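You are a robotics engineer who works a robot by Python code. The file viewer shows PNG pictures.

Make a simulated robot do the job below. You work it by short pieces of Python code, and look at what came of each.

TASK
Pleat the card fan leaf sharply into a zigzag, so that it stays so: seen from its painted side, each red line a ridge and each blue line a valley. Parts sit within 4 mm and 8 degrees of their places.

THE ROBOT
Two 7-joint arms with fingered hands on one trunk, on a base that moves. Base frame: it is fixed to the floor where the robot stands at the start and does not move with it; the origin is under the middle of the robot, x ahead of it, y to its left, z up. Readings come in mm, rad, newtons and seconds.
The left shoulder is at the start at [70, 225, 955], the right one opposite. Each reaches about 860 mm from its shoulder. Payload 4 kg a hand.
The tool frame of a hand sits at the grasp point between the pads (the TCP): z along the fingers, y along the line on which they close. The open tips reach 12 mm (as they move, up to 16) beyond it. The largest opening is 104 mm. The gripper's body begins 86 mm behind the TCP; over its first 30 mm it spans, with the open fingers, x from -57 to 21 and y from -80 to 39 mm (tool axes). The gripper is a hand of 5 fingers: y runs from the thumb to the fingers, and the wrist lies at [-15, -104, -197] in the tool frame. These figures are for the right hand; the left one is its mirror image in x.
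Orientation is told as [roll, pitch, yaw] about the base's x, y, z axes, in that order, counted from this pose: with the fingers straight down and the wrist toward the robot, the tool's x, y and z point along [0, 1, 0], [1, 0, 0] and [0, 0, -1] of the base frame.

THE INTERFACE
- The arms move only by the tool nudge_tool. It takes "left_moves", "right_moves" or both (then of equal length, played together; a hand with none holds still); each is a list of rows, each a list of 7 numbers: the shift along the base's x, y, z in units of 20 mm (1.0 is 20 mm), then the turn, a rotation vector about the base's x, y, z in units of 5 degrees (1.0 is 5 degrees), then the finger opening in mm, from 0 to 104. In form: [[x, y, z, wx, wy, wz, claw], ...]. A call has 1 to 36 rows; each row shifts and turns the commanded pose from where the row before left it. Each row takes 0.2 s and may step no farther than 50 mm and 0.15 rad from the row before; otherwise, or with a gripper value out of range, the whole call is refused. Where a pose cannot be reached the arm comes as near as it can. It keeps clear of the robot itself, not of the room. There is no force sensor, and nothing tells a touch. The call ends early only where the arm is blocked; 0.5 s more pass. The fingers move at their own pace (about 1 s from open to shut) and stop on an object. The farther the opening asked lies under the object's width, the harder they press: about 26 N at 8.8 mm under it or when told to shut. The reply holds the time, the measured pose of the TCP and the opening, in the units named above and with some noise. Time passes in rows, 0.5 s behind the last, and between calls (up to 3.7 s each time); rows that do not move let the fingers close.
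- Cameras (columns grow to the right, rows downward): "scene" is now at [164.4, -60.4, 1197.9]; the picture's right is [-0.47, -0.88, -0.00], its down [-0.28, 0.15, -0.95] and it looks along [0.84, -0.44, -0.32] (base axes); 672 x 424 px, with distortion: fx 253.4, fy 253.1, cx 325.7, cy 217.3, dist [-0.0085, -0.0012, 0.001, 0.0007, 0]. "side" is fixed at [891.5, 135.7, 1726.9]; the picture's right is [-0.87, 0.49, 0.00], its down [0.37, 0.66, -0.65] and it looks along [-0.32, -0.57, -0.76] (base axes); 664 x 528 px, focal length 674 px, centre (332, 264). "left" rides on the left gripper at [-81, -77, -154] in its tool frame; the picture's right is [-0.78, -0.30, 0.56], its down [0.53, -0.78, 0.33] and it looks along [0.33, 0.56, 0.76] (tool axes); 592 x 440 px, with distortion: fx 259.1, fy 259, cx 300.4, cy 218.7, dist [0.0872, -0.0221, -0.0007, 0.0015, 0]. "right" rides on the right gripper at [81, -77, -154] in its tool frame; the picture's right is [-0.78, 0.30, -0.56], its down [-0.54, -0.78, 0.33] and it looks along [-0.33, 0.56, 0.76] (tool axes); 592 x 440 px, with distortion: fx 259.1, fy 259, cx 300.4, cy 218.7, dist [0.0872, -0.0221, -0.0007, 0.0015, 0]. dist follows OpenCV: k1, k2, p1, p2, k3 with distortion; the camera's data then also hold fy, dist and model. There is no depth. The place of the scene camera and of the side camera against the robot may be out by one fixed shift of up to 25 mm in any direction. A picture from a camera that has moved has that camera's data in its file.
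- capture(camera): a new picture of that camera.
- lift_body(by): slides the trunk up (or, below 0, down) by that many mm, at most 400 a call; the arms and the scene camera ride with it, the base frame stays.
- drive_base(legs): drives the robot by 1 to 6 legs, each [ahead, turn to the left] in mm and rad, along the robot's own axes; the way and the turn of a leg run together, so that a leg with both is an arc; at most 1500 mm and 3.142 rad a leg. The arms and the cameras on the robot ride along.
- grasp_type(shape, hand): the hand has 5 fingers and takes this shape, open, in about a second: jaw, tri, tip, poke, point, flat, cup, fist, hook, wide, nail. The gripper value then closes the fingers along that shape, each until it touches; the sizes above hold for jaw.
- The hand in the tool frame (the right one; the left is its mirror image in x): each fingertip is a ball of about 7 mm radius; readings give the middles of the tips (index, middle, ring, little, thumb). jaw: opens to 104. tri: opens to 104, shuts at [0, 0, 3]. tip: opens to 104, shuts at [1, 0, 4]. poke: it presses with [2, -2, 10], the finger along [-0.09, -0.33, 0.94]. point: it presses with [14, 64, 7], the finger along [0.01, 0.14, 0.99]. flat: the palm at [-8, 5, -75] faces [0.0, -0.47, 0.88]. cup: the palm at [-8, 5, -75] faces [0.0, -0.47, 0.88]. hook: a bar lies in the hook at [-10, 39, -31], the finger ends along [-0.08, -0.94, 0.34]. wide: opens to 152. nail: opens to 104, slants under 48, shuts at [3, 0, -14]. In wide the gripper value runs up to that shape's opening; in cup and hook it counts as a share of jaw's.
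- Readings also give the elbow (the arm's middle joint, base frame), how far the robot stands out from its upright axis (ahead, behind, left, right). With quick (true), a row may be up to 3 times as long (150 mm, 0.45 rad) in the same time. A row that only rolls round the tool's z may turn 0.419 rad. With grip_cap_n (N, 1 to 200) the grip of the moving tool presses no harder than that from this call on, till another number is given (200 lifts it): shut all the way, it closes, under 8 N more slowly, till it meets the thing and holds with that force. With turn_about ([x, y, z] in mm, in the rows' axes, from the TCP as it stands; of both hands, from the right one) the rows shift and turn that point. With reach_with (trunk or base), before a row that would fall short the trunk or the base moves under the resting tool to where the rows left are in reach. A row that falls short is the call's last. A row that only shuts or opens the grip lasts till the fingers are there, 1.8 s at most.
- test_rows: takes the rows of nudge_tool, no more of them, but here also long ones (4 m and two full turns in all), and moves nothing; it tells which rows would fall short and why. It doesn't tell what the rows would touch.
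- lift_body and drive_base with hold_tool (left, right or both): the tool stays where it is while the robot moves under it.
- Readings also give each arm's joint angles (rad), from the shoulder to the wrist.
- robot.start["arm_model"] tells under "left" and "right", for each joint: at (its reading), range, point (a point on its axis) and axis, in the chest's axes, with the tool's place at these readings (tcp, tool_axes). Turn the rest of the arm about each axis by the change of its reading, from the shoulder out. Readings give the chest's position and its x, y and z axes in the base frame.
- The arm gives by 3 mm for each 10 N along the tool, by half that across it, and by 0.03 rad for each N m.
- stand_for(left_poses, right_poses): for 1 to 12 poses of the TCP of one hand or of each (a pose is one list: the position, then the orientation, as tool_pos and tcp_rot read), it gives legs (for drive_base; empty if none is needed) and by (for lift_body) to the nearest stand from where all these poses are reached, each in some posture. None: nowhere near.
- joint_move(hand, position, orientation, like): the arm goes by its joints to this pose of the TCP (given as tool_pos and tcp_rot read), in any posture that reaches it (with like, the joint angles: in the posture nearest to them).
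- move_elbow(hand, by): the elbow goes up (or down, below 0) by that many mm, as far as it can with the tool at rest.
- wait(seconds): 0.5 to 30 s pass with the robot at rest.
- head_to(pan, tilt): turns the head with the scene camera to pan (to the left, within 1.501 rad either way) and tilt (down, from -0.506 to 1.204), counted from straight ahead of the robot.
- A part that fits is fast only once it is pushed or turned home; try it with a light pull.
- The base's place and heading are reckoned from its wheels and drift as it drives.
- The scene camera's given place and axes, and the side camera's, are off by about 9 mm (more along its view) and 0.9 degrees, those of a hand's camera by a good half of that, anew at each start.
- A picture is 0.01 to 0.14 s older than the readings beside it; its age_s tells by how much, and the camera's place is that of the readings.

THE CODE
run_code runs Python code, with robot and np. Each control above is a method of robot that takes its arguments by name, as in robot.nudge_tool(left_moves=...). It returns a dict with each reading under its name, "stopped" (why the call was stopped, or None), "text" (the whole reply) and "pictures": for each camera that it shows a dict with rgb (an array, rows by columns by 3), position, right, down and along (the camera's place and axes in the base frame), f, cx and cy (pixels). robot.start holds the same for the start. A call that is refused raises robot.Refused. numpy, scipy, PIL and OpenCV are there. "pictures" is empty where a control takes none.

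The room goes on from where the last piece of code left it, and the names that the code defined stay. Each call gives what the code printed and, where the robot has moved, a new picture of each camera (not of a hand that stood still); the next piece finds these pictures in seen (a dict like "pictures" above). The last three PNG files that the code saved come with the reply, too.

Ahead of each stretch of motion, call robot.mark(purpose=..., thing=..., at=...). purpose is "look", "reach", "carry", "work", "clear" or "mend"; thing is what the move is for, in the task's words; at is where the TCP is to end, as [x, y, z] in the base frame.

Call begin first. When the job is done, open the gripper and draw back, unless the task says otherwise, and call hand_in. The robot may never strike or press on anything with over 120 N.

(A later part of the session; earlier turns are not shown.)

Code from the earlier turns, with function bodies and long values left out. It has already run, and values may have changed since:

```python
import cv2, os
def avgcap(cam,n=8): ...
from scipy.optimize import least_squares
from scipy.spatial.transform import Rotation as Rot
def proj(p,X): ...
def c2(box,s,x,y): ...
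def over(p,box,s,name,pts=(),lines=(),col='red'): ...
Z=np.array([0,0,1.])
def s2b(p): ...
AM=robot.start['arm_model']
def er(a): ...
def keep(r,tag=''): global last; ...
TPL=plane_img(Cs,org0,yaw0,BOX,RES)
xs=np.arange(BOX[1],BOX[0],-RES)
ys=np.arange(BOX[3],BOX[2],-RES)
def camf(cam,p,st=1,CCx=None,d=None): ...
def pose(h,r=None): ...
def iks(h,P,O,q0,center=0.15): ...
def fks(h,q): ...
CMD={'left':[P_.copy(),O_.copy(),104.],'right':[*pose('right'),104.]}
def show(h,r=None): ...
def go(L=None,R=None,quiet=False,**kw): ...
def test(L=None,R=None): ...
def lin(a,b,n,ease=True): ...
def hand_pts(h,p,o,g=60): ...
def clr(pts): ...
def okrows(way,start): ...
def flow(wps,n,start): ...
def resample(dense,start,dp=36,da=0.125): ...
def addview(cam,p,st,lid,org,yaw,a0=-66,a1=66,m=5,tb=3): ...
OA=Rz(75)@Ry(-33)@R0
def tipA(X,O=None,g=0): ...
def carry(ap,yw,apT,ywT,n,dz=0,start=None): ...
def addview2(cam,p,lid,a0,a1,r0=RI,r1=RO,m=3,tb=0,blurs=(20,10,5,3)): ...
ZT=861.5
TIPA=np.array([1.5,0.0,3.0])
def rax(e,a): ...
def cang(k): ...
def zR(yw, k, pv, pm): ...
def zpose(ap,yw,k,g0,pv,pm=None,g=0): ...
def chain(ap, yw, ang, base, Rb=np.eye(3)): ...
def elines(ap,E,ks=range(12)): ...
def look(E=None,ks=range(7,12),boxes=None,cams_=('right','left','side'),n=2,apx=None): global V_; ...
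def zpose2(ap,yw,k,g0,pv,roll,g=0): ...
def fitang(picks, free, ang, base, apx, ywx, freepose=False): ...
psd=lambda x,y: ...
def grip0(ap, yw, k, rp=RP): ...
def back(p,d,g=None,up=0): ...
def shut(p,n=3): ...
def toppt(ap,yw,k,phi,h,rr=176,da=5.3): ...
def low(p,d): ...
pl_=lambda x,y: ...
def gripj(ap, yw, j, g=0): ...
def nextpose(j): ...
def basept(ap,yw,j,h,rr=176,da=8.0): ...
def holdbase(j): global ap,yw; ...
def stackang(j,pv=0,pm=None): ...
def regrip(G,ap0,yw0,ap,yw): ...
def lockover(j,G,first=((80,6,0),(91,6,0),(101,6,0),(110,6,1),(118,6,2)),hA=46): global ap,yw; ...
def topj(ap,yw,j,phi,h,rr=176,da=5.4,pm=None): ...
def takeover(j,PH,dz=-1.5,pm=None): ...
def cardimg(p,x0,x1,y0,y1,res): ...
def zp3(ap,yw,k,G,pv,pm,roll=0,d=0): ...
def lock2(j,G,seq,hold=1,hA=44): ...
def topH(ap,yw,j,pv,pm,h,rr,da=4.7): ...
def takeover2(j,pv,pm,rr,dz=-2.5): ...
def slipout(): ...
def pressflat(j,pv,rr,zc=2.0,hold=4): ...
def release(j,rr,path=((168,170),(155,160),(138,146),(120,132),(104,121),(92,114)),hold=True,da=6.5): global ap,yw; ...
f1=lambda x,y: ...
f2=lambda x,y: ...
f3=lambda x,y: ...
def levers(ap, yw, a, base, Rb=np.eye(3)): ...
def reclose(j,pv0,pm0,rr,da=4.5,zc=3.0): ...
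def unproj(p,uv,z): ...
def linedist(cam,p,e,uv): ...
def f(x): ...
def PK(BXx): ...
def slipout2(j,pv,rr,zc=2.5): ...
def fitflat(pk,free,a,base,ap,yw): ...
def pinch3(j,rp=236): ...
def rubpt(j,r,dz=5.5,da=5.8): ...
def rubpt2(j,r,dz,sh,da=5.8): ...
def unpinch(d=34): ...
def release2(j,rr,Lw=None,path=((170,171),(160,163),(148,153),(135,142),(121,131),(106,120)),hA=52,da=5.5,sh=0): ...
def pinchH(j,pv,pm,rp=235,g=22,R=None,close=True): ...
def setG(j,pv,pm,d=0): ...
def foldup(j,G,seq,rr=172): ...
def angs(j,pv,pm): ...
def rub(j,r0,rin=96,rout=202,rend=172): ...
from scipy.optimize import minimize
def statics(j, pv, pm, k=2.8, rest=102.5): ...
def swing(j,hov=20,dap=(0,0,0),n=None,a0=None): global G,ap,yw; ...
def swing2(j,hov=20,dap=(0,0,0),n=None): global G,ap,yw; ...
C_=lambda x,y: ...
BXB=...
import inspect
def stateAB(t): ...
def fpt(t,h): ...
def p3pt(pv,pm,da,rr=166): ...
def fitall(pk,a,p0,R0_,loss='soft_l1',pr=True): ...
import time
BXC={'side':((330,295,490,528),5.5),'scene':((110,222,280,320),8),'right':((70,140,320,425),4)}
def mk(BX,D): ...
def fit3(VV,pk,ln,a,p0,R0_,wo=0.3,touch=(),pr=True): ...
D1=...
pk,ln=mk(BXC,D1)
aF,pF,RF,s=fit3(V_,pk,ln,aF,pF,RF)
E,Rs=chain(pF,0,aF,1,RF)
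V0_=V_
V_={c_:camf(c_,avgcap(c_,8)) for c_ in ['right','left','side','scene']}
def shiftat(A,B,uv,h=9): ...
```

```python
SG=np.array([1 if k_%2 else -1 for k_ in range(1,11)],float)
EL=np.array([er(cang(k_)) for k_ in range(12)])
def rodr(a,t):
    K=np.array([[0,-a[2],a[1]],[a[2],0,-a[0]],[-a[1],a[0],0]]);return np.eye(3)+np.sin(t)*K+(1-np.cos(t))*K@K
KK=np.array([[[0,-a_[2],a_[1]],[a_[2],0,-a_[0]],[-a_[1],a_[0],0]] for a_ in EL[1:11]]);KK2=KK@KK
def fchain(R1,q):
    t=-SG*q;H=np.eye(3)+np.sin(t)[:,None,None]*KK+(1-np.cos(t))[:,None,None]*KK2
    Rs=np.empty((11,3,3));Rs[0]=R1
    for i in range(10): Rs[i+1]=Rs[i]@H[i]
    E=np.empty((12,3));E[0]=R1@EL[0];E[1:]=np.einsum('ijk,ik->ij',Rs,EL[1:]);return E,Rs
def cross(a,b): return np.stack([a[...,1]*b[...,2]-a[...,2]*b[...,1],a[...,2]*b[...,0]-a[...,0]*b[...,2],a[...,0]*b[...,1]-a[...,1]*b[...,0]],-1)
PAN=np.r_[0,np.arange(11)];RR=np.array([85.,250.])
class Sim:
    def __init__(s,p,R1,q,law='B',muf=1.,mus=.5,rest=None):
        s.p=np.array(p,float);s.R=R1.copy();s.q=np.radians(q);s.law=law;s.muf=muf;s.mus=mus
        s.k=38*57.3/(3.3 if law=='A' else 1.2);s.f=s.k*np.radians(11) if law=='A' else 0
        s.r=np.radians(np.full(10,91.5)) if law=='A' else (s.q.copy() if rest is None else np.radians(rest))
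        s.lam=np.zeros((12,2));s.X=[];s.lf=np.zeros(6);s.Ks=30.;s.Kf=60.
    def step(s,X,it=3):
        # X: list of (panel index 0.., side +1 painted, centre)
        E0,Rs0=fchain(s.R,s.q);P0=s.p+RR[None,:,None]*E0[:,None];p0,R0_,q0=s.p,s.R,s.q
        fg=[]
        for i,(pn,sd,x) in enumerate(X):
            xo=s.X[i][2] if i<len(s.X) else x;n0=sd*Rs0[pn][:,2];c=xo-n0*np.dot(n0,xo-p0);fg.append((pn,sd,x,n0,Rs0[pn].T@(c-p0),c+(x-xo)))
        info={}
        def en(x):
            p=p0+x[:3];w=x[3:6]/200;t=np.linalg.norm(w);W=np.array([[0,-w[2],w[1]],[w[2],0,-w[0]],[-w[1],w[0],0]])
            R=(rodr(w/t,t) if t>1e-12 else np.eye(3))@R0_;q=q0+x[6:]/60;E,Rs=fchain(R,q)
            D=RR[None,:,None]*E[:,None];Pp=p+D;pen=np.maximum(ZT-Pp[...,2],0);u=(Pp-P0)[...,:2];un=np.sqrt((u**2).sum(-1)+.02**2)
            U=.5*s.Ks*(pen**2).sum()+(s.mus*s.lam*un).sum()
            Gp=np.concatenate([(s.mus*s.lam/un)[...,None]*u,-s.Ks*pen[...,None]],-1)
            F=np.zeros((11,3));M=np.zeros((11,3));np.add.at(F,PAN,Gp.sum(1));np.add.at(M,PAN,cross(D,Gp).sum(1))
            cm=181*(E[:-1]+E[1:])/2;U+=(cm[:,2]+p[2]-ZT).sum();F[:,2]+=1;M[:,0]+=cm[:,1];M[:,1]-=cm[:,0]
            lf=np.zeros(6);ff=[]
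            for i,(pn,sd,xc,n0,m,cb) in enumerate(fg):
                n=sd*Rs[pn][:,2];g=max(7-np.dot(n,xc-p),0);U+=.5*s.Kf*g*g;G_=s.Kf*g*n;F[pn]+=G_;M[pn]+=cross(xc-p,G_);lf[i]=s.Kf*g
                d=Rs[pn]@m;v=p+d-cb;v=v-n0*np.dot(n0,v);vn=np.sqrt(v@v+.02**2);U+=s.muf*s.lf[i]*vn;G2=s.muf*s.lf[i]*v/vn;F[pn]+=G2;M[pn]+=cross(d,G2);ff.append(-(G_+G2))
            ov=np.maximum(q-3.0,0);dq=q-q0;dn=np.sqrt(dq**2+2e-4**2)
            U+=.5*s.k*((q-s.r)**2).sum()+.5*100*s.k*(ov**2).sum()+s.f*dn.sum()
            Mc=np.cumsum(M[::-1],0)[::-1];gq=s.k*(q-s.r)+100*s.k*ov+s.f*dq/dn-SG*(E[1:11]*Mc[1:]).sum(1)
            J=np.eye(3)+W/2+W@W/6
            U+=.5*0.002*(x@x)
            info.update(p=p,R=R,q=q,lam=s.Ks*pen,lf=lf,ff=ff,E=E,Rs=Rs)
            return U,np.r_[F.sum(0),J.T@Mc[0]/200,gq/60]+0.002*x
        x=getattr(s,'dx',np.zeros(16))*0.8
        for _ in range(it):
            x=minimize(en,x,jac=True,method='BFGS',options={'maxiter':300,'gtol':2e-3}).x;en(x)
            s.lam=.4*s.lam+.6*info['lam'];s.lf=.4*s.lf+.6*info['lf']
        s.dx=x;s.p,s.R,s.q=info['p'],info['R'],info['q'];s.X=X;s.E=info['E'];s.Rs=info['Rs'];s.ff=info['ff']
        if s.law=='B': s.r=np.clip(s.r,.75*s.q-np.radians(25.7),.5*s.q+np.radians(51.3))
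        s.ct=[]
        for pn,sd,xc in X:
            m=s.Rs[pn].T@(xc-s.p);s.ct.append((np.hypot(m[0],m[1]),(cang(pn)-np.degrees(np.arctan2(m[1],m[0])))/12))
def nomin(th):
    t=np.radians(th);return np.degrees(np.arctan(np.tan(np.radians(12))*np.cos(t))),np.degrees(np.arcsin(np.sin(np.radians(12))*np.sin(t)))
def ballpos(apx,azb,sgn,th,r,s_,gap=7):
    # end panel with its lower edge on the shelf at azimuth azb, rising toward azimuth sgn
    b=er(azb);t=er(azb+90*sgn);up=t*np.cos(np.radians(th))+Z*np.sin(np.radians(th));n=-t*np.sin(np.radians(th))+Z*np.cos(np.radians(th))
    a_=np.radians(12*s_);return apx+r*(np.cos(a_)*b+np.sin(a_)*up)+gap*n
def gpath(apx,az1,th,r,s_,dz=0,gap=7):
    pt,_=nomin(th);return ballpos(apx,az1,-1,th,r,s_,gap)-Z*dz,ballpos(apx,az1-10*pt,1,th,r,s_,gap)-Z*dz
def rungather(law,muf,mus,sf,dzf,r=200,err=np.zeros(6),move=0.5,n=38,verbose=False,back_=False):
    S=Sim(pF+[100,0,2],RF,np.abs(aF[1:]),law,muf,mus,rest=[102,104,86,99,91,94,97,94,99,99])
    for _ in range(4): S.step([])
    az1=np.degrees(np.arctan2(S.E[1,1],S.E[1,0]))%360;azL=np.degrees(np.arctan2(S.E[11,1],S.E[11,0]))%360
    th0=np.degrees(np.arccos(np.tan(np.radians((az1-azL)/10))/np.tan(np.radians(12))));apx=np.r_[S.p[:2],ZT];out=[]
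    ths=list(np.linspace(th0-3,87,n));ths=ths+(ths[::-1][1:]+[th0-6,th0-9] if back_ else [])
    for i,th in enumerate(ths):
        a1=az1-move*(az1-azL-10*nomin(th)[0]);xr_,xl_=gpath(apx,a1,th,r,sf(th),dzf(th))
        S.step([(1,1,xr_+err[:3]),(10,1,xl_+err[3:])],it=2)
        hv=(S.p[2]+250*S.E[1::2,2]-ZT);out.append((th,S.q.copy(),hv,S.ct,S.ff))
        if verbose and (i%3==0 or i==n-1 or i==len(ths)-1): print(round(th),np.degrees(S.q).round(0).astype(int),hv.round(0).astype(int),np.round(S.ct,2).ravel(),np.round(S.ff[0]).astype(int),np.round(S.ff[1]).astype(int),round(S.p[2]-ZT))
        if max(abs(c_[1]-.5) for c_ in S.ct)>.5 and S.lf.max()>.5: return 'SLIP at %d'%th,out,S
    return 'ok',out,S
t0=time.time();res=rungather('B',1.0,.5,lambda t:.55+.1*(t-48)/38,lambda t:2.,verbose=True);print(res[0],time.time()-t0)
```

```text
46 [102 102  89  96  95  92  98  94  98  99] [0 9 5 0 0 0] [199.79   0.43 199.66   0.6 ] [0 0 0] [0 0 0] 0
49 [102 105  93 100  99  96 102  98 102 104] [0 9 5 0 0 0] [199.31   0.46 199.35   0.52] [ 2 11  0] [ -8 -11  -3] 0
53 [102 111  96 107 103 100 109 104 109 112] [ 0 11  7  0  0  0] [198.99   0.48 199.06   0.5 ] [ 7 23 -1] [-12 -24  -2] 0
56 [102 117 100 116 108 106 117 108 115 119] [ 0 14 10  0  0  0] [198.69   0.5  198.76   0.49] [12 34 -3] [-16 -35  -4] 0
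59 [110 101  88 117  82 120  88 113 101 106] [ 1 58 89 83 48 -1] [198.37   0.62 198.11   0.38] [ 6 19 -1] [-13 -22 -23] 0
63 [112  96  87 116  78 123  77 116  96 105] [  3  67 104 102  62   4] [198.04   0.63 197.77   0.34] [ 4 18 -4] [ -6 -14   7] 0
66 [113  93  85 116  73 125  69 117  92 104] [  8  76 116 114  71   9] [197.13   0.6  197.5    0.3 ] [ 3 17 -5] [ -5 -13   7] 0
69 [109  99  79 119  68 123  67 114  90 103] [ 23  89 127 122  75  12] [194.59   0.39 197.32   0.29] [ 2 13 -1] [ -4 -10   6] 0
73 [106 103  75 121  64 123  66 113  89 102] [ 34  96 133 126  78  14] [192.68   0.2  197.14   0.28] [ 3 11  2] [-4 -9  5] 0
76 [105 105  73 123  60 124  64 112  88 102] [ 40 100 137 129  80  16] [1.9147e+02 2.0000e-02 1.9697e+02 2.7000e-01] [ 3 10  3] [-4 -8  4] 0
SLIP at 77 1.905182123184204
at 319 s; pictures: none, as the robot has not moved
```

```python
def summ(res):
    st,out,S=res;hm=max(o[2].max() for o in out);ib=next((o[0] for o in out if o[2].max()>30),None)
    qmin=np.degrees(np.min([o[1] for o in out],0))
    return '%s hmax %d buckle %s end %s qmin %s ct %s F %d'%(st,hm,ib and round(ib),np.degrees(S.q).round(0).astype(int),qmin.round(0).astype(int)[[1,9]],np.round([c_[1] for c_ in S.ct],2),np.linalg.norm(S.ff[0]))
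t0=time.time()
for s0 in(.55,.7,.8):
  for dz_ in (3,6,10):
    print(s0,dz_,summ(rungather('B',1.0,.5,lambda t:s0+.1*(t-48)/38,lambda t:dz_*min(1,(t-44)/8))))
print(time.time()-t0)
```

```text
0.55 3 SLIP at 75 hmax 136 buckle 65 end [105 103  72 124  59 124  64 112  90 101] qmin [90 99] ct [-0.01  0.2 ] F 10
0.55 6 SLIP at 75 hmax 135 buckle 70 end [106  99  74 122  61 124  62 113  86 100] qmin [84 92] ct [-0.01  0.24] F 10
0.55 10 ok hmax 9 buckle None end [102 172 172 172 172 172 172 172 172 172] qmin [89 99] ct [0.45 0.58] F 285
0.7 3 ok hmax 8 buckle None end [102 172 173 170 173 167 173 172 173 172] qmin [101  99] ct [0.67 0.3 ] F 187
0.7 6 ok hmax 7 buckle None end [102 172 173 171 173 170 173 172 173 172] qmin [100  99] ct [0.65 0.35] F 181
0.7 10 ok hmax 6 buckle None end [102 172 173 166 173 171 173 172 173 172] qmin [87 95] ct [0.59 0.44] F 278
0.8 3 ok hmax 14 buckle None end [102 172 174 159 174 147 174 168 174 172] qmin [100  99] ct [0.77 0.24] F 268
0.8 6 ok hmax 7 buckle None end [102 172 173 164 173 162 173 172 173 172] qmin [100  99] ct [0.72 0.27] F 221
0.8 10 ok hmax 5 buckle None end [102 172 173 162 173 163 173 172 173 172] qmin [87 91] ct [0.68 0.34] F 248
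21.857420921325684
at 319 s; pictures: none, as the robot has not moved
```

```python
t0=time.time()
sf=lambda t:.70+.06*(t-48)/38;dzf=lambda t:6*min(1,(t-44)/8)
for law,mf,ms in(('A',1,.5),('A',.7,.5),('B',.7,.5),('B',.5,.5),('B',1.5,1.),('B',1,1.),('A',1,1.),('B',1,.3)):
    print(law,mf,ms,summ(rungather(law,mf,ms,sf,dzf,r=210)))
rng=np.random.default_rng(0)
for i in range(10):
    e=rng.normal(0,1,6)*[4,3,2,4,3,2]
    print(e.round(0),summ(rungather('AB'[i%2],1,.5,sf,dzf,r=210,err=e)))
print(time.time()-t0)
```

```text
A 1 0.5 ok hmax 7 buckle None end [100 173 174 173 174 168 174 173 174 173] qmin [99 96] ct [0.62 0.37] F 113
A 0.7 0.5 ok hmax 7 buckle None end [100 173 173 173 173 172 173 173 173 173] qmin [99 96] ct [0.62 0.38] F 103
B 0.7 0.5 ok hmax 7 buckle None end [102 172 173 169 173 168 173 172 173 172] qmin [100  99] ct [0.64 0.38] F 213
B 0.5 0.5 ok hmax 7 buckle None end [102 172 173 172 173 168 173 172 173 172] qmin [97 99] ct [0.64 0.4 ] F 200
B 1.5 1.0 ok hmax 7 buckle None end [102 172 173 172 173 157 173 173 173 173] qmin [100  99] ct [0.61 0.38] F 244
B 1 1.0 ok hmax 7 buckle None end [102 172 173 172 173 164 173 172 173 172] qmin [100  99] ct [0.61 0.39] F 218
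A 1 1.0 ok hmax 7 buckle None end [100 173 173 173 174 171 174 173 174 173] qmin [104  99] ct [0.6  0.37] F 102
B 1 0.3 ok hmax 7 buckle None end [102 172 173 167 173 170 173 172 173 172] qmin [100  99] ct [0.64 0.35] F 192
[ 1. -0.  1.  0. -2.  1.] ok hmax 8 buckle None end [100 173 174 173 174 169 174 173 174 173] qmin [102  96] ct [0.65 0.36] F 121
[ 5.  3. -1. -5. -2.  0.] ok hmax 4 buckle None end [102 173 174 173 174 172 174 172 174 173] qmin [98 98] ct [0.63 0.35] F 327
[-9. -1. -2. -3. -2. -1.] ok hmax 24 buckle None end [100 173 173 172 173 172 173 172 173 172] qmin [97 95] ct [0.56 0.38] F 151
[ 2.  3. -0.  5. -2.  1.] ok hmax 4 buckle None end [102 172 173 170 173 166 173 172 173 172] qmin [95 99] ct [0.65 0.34] F 257
[ 4.  0. -1. -4. -1.  0.] ok hmax 6 buckle None end [100 173 174 173 174 173 174 173 175 173] qmin [100  95] ct [0.6  0.37] F 153
[-4. -1. -0.  2.  1.  1.] ok hmax 6 buckle None end [102 172 173 161 173 161 173 172 173 172] qmin [98 99] ct [0.62 0.35] F 214
[-3. -0.  2.  6. -4.  3.] ok hmax 7 buckle None end [100 173 174 173 174 156 174 173 174 172] qmin [100  97] ct [0.64 0.3 ] F 144
[ 5.  2.  1. -1.  4.  4.] ok hmax 7 buckle None end [102 172 173 165 173 159 174 172 174 172] qmin [99 99] ct [0.66 0.28] F 277
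[ 7.  4.  1. -5. -0.  1.] ok hmax 18 buckle None end [100 173 176 173 175 172 175 172 175 173] qmin [97 94] ct [0.68 0.33] F 225
[-5.  1.  1.  3. -4. -1.] ok hmax 4 buckle None end [102 172 173 167 173 169 173 172 173 172] qmin [97 99] ct [0.65 0.39] F 287
52.55537247657776
at 319 s; pictures: none, as the robot has not moved
```

```python
res=rungather('B',1,.5,sf,dzf,r=210,back_=True,verbose=True)
def OO(az,t,lean=0):
    a_,t_=np.radians(az),np.radians(t);z_=np.array([np.sin(t_)*np.cos(a_),np.sin(t_)*np.sin(a_),-np.cos(t_)]);y_=np.array([np.cos(t_)*np.cos(a_),np.cos(t_)*np.sin(a_),np.sin(t_)])
    return rax(er(az),lean)@np.c_[np.cross(y_,z_),y_,z_]
print(np.abs(OO(75,33)-OA).max())
print([k_ for k_ in last.keys()])
```

```text
46 [101 101  91  96  96  93  98  94  98  99] [0 7 4 0 0 0] [209.8    0.58 209.66   0.44] [ 0  4 -1] [0 0 0] 0
49 [102 101  98  99 101  98 101 103 103 101] [0 2 0 0 0 0] [209.55   0.57 208.28   0.4 ] [ 5 16 -6] [-13 -20 -30] 0
53 [102 102 106 107 107 105 108 111 109 102] [-1  0  0  0 -1 -1] [209.31   0.57 208.1    0.4 ] [  8  40 -32] [-40 -49 -77] 0
56 [102 109 112 112 112 110 113 116 116 111] [ 0  0  0  0 -1 -1] [209.11   0.58 207.93   0.39] [ 12  50 -30] [-49 -63 -87] 0
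59 [102 115 118 118 118 116 118 122 124 119] [ 0  0  0  0 -2 -1] [208.88   0.59 207.75   0.39] [ 16  55 -26] [ -56  -76 -102] 0
63 [102 121 123 123 123 122 123 126 133 132] [ 0  0  0  0 -2 -1] [208.63   0.59 207.58   0.38] [ 19  59 -20] [ -71  -89 -138] 0
66 [102 126 128 126 127 129 126 126 146 147] [ 0  0  1 -1 -4 -1] [208.37   0.6  207.42   0.37] [ 19  60 -10] [-107  -65 -188] 0
69 [102 128 132 134 129 135 132 126 160 161] [ 0  1  2 -1 -4  0] [208.1    0.61 207.25   0.37] [20 63 -9] [-104  -28 -184] 0
73 [102 134 137 139 135 140 138 126 172 171] [ 0  1  1 -2 -2  1] [207.82   0.62 207.06   0.39] [30 67 -8] [ -91  -51 -106] 0
76 [102 141 144 148 142 141 149 143 173 172] [ 0  0  0 -3 -1  1] [207.55   0.62 206.89   0.37] [ 30  76 -10] [ -93  -96 -145] 0
79 [102 146 151 158 147 141 162 160 172 172] [ 0  0 -1 -3 -1  0] [207.28   0.63 206.71   0.37] [ 36  87 -25] [-115  -80 -178] 0
83 [101 158 161 161 154 141 172 172 173 172] [ 0 -1 -2 -2 -1  1] [207.02   0.63 206.55   0.37] [ 50  95 -81] [-156  -85 -177] 0
86 [101 169 172 161 172 157 173 172 173 172] [ 1 -2 -4 -2 -1  1] [206.76   0.62 206.42   0.37] [  69   84 -107] [-178 -102 -199] 0
87 [102 172 173 167 173 166 173 172 173 172] [ 0 -1 -2 -1 -1  0] [206.72   0.64 206.38   0.36] [118 166 -61] [-170 -164  -98] 0
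85 [101 163 172 167 165 166 170 172 172 165] [ 0 -1 -1 -1 -1  0] [206.86   0.63 206.38   0.37] [ 23  96 -77] [  42 -138  -99] 0
81 [101 146 163 166 163 166 164 170 167 149] [ 1 -1  0  0  0  1] [207.1    0.62 206.58   0.38] [ 32  75 -13] [-26 -83 -20] 0
78 [101 143 157 159 157 158 157 162 159 144] [1 0 0 1 0 1] [207.35   0.61 206.85   0.39] [ 30  70 -13] [-28 -73 -14] 0
75 [101 139 150 152 150 150 151 155 152 140] [1 0 0 0 0 1] [207.59   0.61 207.11   0.39] [ 27  63 -10] [-25 -66 -11] 0
72 [101 135 142 145 144 143 145 149 145 135] [0 0 0 0 0 1] [207.83   0.61 207.35   0.4 ] [24 56 -8] [-22 -59  -9] 0
68 [101 130 136 138 138 136 139 142 138 131] [0 0 0 0 0 0] [208.07   0.6  207.59   0.4 ] [21 49 -7] [-19 -52  -7] 0
65 [101 125 129 131 131 129 133 135 132 126] [0 0 0 0 0 0] [208.29   0.6  207.81   0.41] [ 18  39 -13] [-16 -44  -6] 0
62 [101 120 123 124 124 123 126 128 125 120] [0 0 0 0 0 0] [208.49   0.59 208.02   0.41] [ 16  25 -24] [-10 -33 -15] 0
58 [102 114 117 118 118 116 120 122 119 114] [-1  0  0  0  0 -1] [208.58   0.58 208.21   0.42] [ 13  12 -30] [ -2 -21 -25] 0
55 [102 111 111 110 111 110 113 114 113 110] [0 0 0 0 0 0] [208.05   0.55 207.97   0.44] [  8   6 -15] [  2  -9 -19] 0
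52 [102 106 106 103 104 103 106 106 107 106] [0 0 0 0 0 0] [207.61   0.54 207.64   0.46] [ 2  1 -1] [ 1 -3 -3] 0
48 [102 104 104 101 102 101 103 104 105 103] [0 0 0 0 0 0] [207.44   0.48 207.62   0.49] [0 0 0] [0 0 0] 0
43 [102 104 103 101 102 100 103 103 104 103] [0 0 0 0 0 0] [207.03   0.36 207.34   0.61] [0 0 0] [0 0 0] 0
40 [102 104 103 101 102 100 103 103 104 103] [0 0 0 0 0 0] [206.62   0.29 207.     0.68] [0 0 0] [0 0 0] 0
1.1102230246251565e-16
['stopped', 'text', 'time_s', 'left_tool_pos', 'left_tcp_rot', 'left_grip_width', 'left_shape', 'left_fingertips', 'left_joint angles', 'left_elbow', 'right_tool_pos', 'right_tcp_rot', 'right_grip_width', 'right_shape', 'right_fingertips', 'right_joint angles', 'right_elbow', 'trunk travel left (down, up)', 'robot x, y, heading', 'stands out', 'chest position', 'chest axes', 'head pan, tilt', 'pictures']
at 319 s; pictures: none, as the robot has not moved
```

```python
TIPL=TIPA*[-1,1,1]
def tipL(X,O,g=104): return (np.array(X,float)-O@TIPL,O,g)
qL=np.array(last['left_joint angles']);qR=np.array(last['right_joint angles'])
print(np.array(AM['left']['range']).round(2).tolist(),fks('left',qL)[2][:2].round(0))
for apx,axz in ((np.array([825,-170,ZT]),178),(np.array([825,-200,ZT]),168)):
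    print('fan',apx,axz)
    for th in(48,68,87):
        pt,_=nomin(th);xr_,xl_=gpath(apx,axz+5*pt,th,210,.72)
        o=[]
        for az,t in((75,40),(75,33),(60,40)):
            q,ep,eo,m=iks('right',*tipA(xr_,OO(az,t))[:2],qR);o.append((round(ep),round(eo,2),round(m,2)))
        print(th,'R',xr_.round(0),o);o=[]
        for az,t,ln_ in((-20,42,-15),(-35,42,-10),(-50,42,0),(-65,42,0),(-80,42,0)):
            q,ep,eo,m=iks('left',*tipL(xl_,OO(az,t,ln_))[:2],qL);o.append((az,round(ep),round(eo,2),round(m,2)))
        print('   L',xl_.round(0),o)
print(OO(-20,42,-15).round(2))
```

```text
[[-1.15, 2.97], [-0.4, 2.57], [-2.57, 2.57], [0.03, 2.51], [-2.86, 2.86], [-2.01, 2.01], [-3.0, 3.0]] [[ 158. -249. 1084.]
 [ 158. -179. 1084.]]
fan [ 825.  -170.   861.5] 178
48 R [ 653. -287.  890.] [(0, np.float64(0.0), np.float64(0.65)), (0, np.float64(0.0), np.float64(0.52)), (0, np.float64(0.0), np.float64(0.8))]
   L [661. -42. 890.] [(-20, 0, np.float64(0.0), np.float64(0.67)), (-35, 0, np.float64(0.0), np.float64(0.86)), (-50, 0, np.float64(0.0), np.float64(1.05)), (-65, 0, np.float64(0.0), np.float64(0.82)), (-80, 0, np.float64(0.0), np.float64(0.41))]
68 R [ 629. -239.  893.] [(0, np.float64(0.0), np.float64(0.68)), (0, np.float64(0.0), np.float64(0.54)), (0, np.float64(0.0), np.float64(0.72))]
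   L [634. -88. 893.] [(-20, 0, np.float64(0.0), np.float64(0.48)), (-35, 0, np.float64(0.0), np.float64(0.65)), (-50, 0, np.float64(0.0), np.float64(0.82)), (-65, 0, np.float64(0.0), np.float64(1.0)), (-80, 0, np.float64(0.0), np.float64(0.63))]
87 R [ 618. -180.  893.] [(0, np.float64(0.0), np.float64(0.58)), (0, np.float64(0.0), np.float64(0.5)), (0, np.float64(0.0), np.float64(0.56))]
   L [ 619. -146.  893.] [(-20, 0, np.float64(0.0), np.float64(0.27)), (-35, 0, np.float64(0.0), np.float64(0.48)), (-50, 0, np.float64(0.0), np.float64(0.64)), (-65, 0, np.float64(0.0), np.float64(0.87)), (-80, 0, np.float64(0.0), np.float64(0.84))]
fan [ 825.  -200.   861.5] 168
48 R [ 635. -285.  890.] [(0, np.float64(0.0), np.float64(0.65)), (0, np.float64(0.0), np.float64(0.52)), (0, np.float64(0.0), np.float64(0.73))]
   L [686. -45. 890.] [(-20, 0, np.float64(0.0), np.float64(0.74)), (-35, 0, np.float64(0.0), np.float64(0.94)), (-50, 0, np.float64(0.0), np.float64(1.14)), (-65, 0, np.float64(0.0), np.float64(0.79)), (-80, 0, np.float64(0.0), np.float64(0.34))]
68 R [ 620. -234.  893.] [(0, np.float64(0.0), np.float64(0.71)), (0, np.float64(0.0), np.float64(0.55)), (0, np.float64(0.0), np.float64(0.71))]
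   L [651. -86. 893.] [(-20, 0, np.float64(0.0), np.float64(0.53)), (-35, 0, np.float64(0.0), np.float64(0.71)), (-50, 0, np.float64(0.0), np.float64(0.89)), (-65, 0, np.float64(0.0), np.float64(0.98)), (-80, 0, np.float64(0.0), np.float64(0.6))]
87 R [ 619. -173.  893.] [(0, np.float64(0.0), np.float64(0.56)), (0, np.float64(0.0), np.float64(0.48)), (0, np.float64(0.0), np.float64(0.54))]
   L [ 626. -140.  893.] [(-20, 0, np.float64(0.0), np.float64(0.28)), (-35, 0, np.float64(0.0), np.float64(0.52)), (-50, 0, np.float64(0.0), np.float64(0.67)), (-65, 0, np.float64(0.0), np.float64(0.91)), (-80, 0, np.float64(0.0), np.float64(0.82))]
[[ 0.33  0.76  0.56]
 [ 0.91 -0.09 -0.41]
 [-0.26  0.65 -0.72]]
at 319 s; pictures: none, as the robot has not moved
```

```python
OP=OO(-30,36);cL=CMD['left']
dP=er(-12);xc=np.array([483.8,-156,877.5])
pre=tipL(xc-dP*42+Z*4,OP,22)
m1=(cL[0]+[-27,18,6],Rot.from_rotvec(Rot.from_matrix(OP@cL[1].T).as_rotvec()*0.2).as_matrix()@cL[1],22)
Lw=flow([m1,pre],9,cL);print(len(Lw));test(L=Lw)
tt=np.array(last['left_fingertips'])
for w in Lw:
    T_=w[0]+tt@w[1].T;print(w[0].round(0),(np.hypot(*(T_[:,:2]-pF[:2]).T).min()-250).round(0))
robot.mark(purpose="reach",thing="rim of the pleated fan leaf",at=s2b(pre[0]).round(0).tolist())
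go(L=Lw)
keep(robot.grasp_type(shape='poke',hand='left'));CMD['left'][2]=104;show('left')
E,Rs=chain(pF,0,aF,1,RF)
look(E,range(0,12),dict(BXB,left=((100,60,590,440),2.4)),('left','side'),apx=pF)
```

```text
12
left hand would fall short: row 7, 8, 9, 10, 11, 12 (row 7: joint 4 at its end (1 is at the shoulder); short by 9.0 mm and 0.087 rad; the last pose is in reach with the trunk moved by 50.0 mm; with reach_with the robot looks for a place from which the rows are in reach)
left fingertips at the last pose, as now bent (base frame): [[433.0, -207.0, 892.0], [443.0, -193.0, 892.0], [408.0, -147.0, 926.0], [411.0, -135.0, 930.0], [413.0, -182.0, 871.0]]
[ 461. -263.  865.] 20.0
[ 451. -257.  867.] 28.0
[ 445. -251.  869.] 31.0
[ 444. -243.  871.] 29.0
[ 444. -235.  872.] 27.0
[ 443. -225.  874.] 25.0
[ 443. -215.  876.] 23.0
[ 442. -203.  878.] 22.0
[ 442. -190.  879.] 21.0
[ 442. -176.  881.] 20.0
[ 442. -161.  882.] 20.0
[ 442. -145.  884.] 22.0
left P [ 442.8 -224.3  874.4] lag [  0.9 -79.2  -9.5] rot [ -4.1 -31.3  24. ] w 22.5 q [0.026, 1.114, -1.302, 2.512, 1.56, 1.37, -1.457]
   tips [[-9.4, 18.1, 4.0], [8.2, 17.8, 4.1], [25.4, -6.8, -55.6], [35.2, -8.6, -62.4], [-0.4, -19.1, 2.3]]
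['left hand out of reach, approached as far as the arm can: row 7 (row 7: joint 4 at its end (1 is at the shoulder); short by 8.0 mm and 0.087 rad)', "left joints allow a turn about the tool's z of: [0.0, -0.524]"]
left P [ 442.8 -224.4  874.4] lag [  0.9 -79.3  -9.5] rot [ -4.  -31.3  23.9] w 0.2 q [0.026, 1.112, -1.302, 2.51, 1.557, 1.372, -1.459]
   tips [[-1.8, 2.5, 3.0], [9.0, -2.6, -44.8], [25.3, -7.2, -52.2], [39.3, -7.9, -54.9], [-9.5, 1.3, -38.7]]
at 322 s; pictures: scene, left, side, a.png, b.png
```

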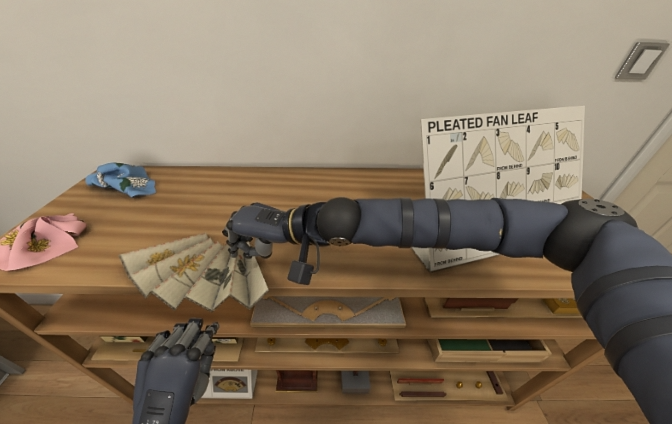

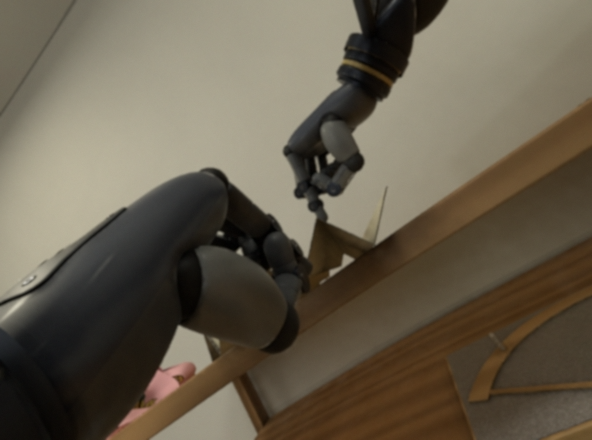

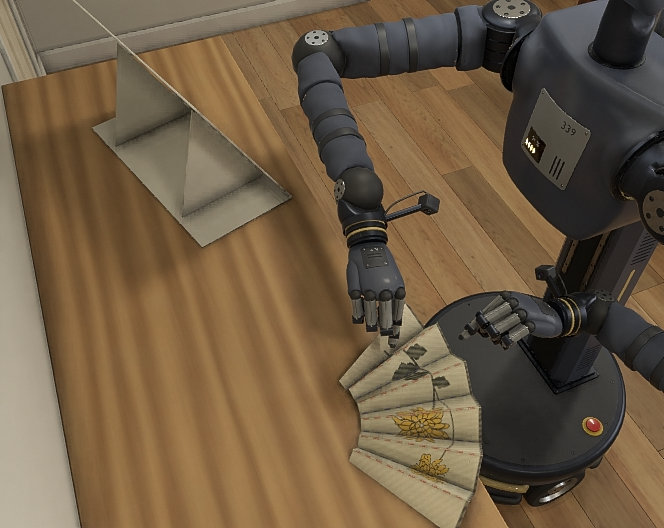

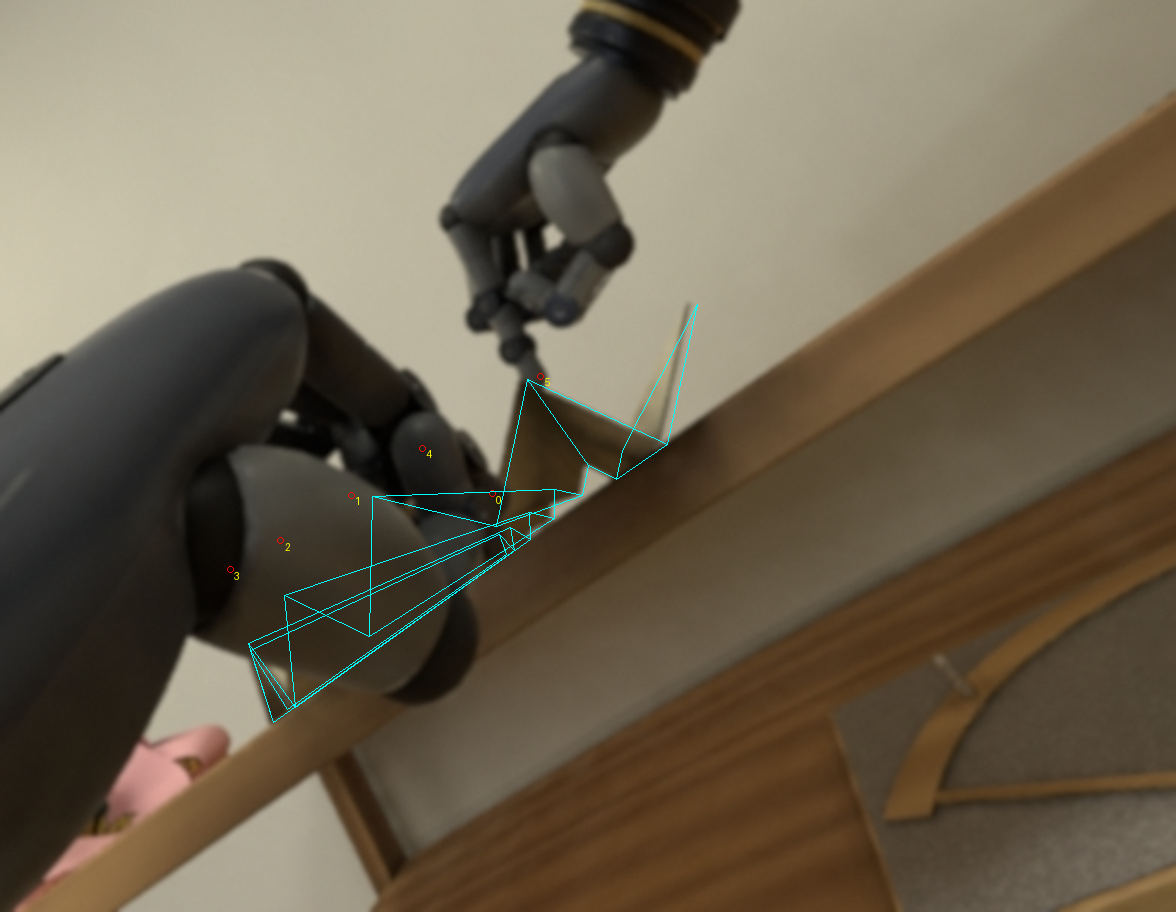

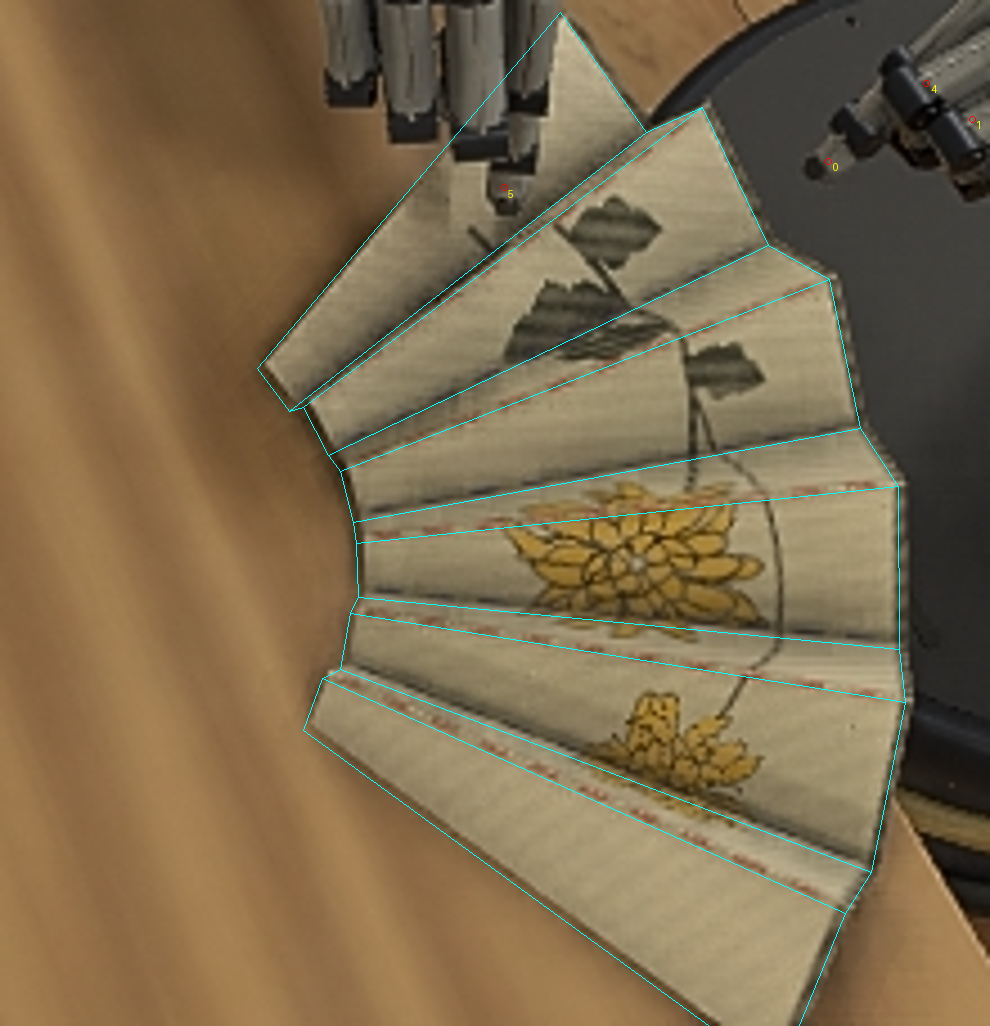

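```python
Pl,Ol=pose('left',last);CMD['left']=[Pl,Ol,104];print(Pl,Ol.round(2))
TIPL=np.array([-1.8,2.5,3.0])
xc=np.array([483.8,-156,881.]);cL=CMD['left']
W1=[tipL([452,-200,879],OO(-30,62)),tipL(xc-dP*24,OO(-52,48))]
Lw=flow(W1,8,cL);print(len(Lw))
push=lin(Lw[-1],tipL(xc+dP*92,OO(-55,45)),12)
test(L=Lw+push)
tt=np.array(last['left_fingertips'])
for w in Lw:
    T_=w[0]+tt@w[1].T;print(w[0].round(0),(np.hypot(*(T_[:,:2]-pF[:2]).T)-250).round(0))
```

```text
[ 442.81504845 -224.35971757  874.4       ] [[ 0.07  0.39  0.92]
 [ 0.99 -0.11 -0.03]
 [ 0.09  0.92 -0.39]]
8
every row is in reach
left fingertips at the last pose, as now bent (base frame): [[553.0, -231.0, 880.0], [544.0, -193.0, 911.0], [554.0, -179.0, 913.0], [565.0, -168.0, 914.0], [531.0, -209.0, 909.0]]
[ 444. -219.  875.] [32. 74. 79. 80. 71.]
[ 446. -213.  876.] [30. 70. 74. 73. 69.]
[ 448. -205.  877.] [28. 65. 68. 66. 66.]
[ 450. -197.  878.] [26. 61. 62. 60. 62.]
[ 452. -187.  879.] [24. 56. 57. 54. 59.]
[ 454. -175.  880.] [23. 52. 52. 48. 56.]
[ 457. -162.  880.] [22. 48. 47. 42. 53.]
[ 459. -147.  881.] [21. 45. 43. 38. 50.]
at 322 s; pictures: scene, side
```

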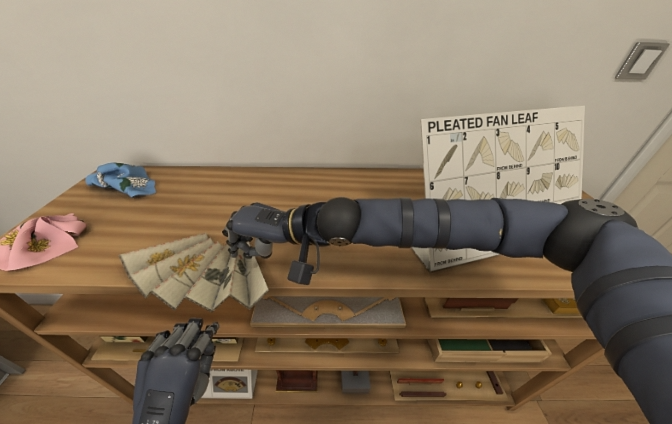

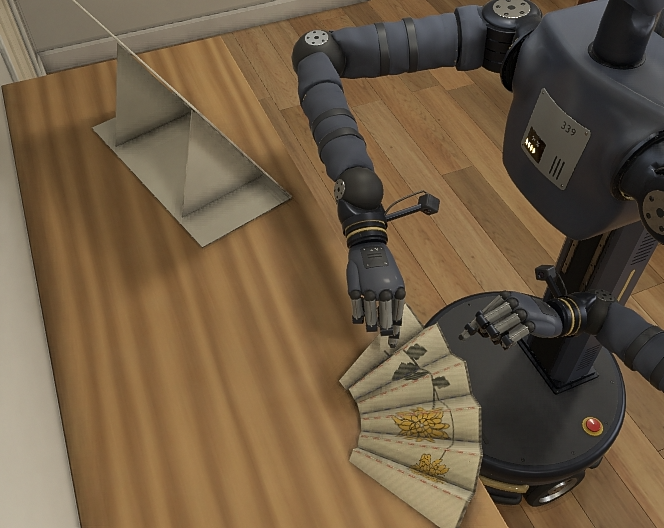

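```python
OR_=OO(75,45)
Rw=lin(CMD['right'],tipA([635,-278,928],OR_,104),8)
test(L=Lw,R=Rw)
robot.mark(purpose="reach",thing="rim of the pleated fan leaf",at=s2b(Lw[-1][0]).round(0).tolist())
go(L=Lw,R=Rw)
look(E,range(0,12),dict(BXB,left=((100,60,590,440),2.4),right=((40,100,420,440),2.7)),('left','right','side'),apx=pF)
```

```text
every row is in reach
left fingertips at the last pose, as now bent (base frame): [[443.0, -196.0, 880.0], [431.0, -157.0, 909.0], [440.0, -142.0, 910.0], [450.0, -131.0, 912.0], [419.0, -173.0, 908.0]]
right fingertips at the last pose, as now bent (base frame): [[602.0, -340.0, 928.0], [599.0, -380.0, 961.0], [611.0, -393.0, 964.0], [620.0, -402.0, 967.0], [586.0, -370.0, 957.0]]
left P [ 460.4 -145.9  881.1] lag [ 1.1  0.9 -0. ] rot [-0.1  0.   0. ] w 0.2 q [0.199, 1.859, -1.014, 2.234, 0.846, 0.757, 0.291]
   tips [[-3.1, 1.6, 3.5], [9.0, -2.9, -45.9], [24.8, -7.3, -55.6], [37.0, -8.4, -62.1], [-6.4, -3.6, -41.1]]
right P [ 636.4 -279.2  930. ] lag [ 0.5  1.2 -0.1] rot [ 0.2 -0.1  0. ] w 0.0 q [1.71, 0.396, -2.039, 1.618, 1.187, 0.314, 0.463]
   tips [[2.5, -0.4, 3.2], [-8.9, -4.0, -46.4], [-24.0, -7.1, -54.7], [-37.3, -8.5, -61.3], [6.0, -3.3, -41.2]]
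["left joints allow a turn about the tool's z of: [3.316, -0.698]", "right joints allow a turn about the tool's z of: [0.0, -3.316]"]
at 325 s; pictures: scene, right, left, side, a.png, b.png, c.png
```

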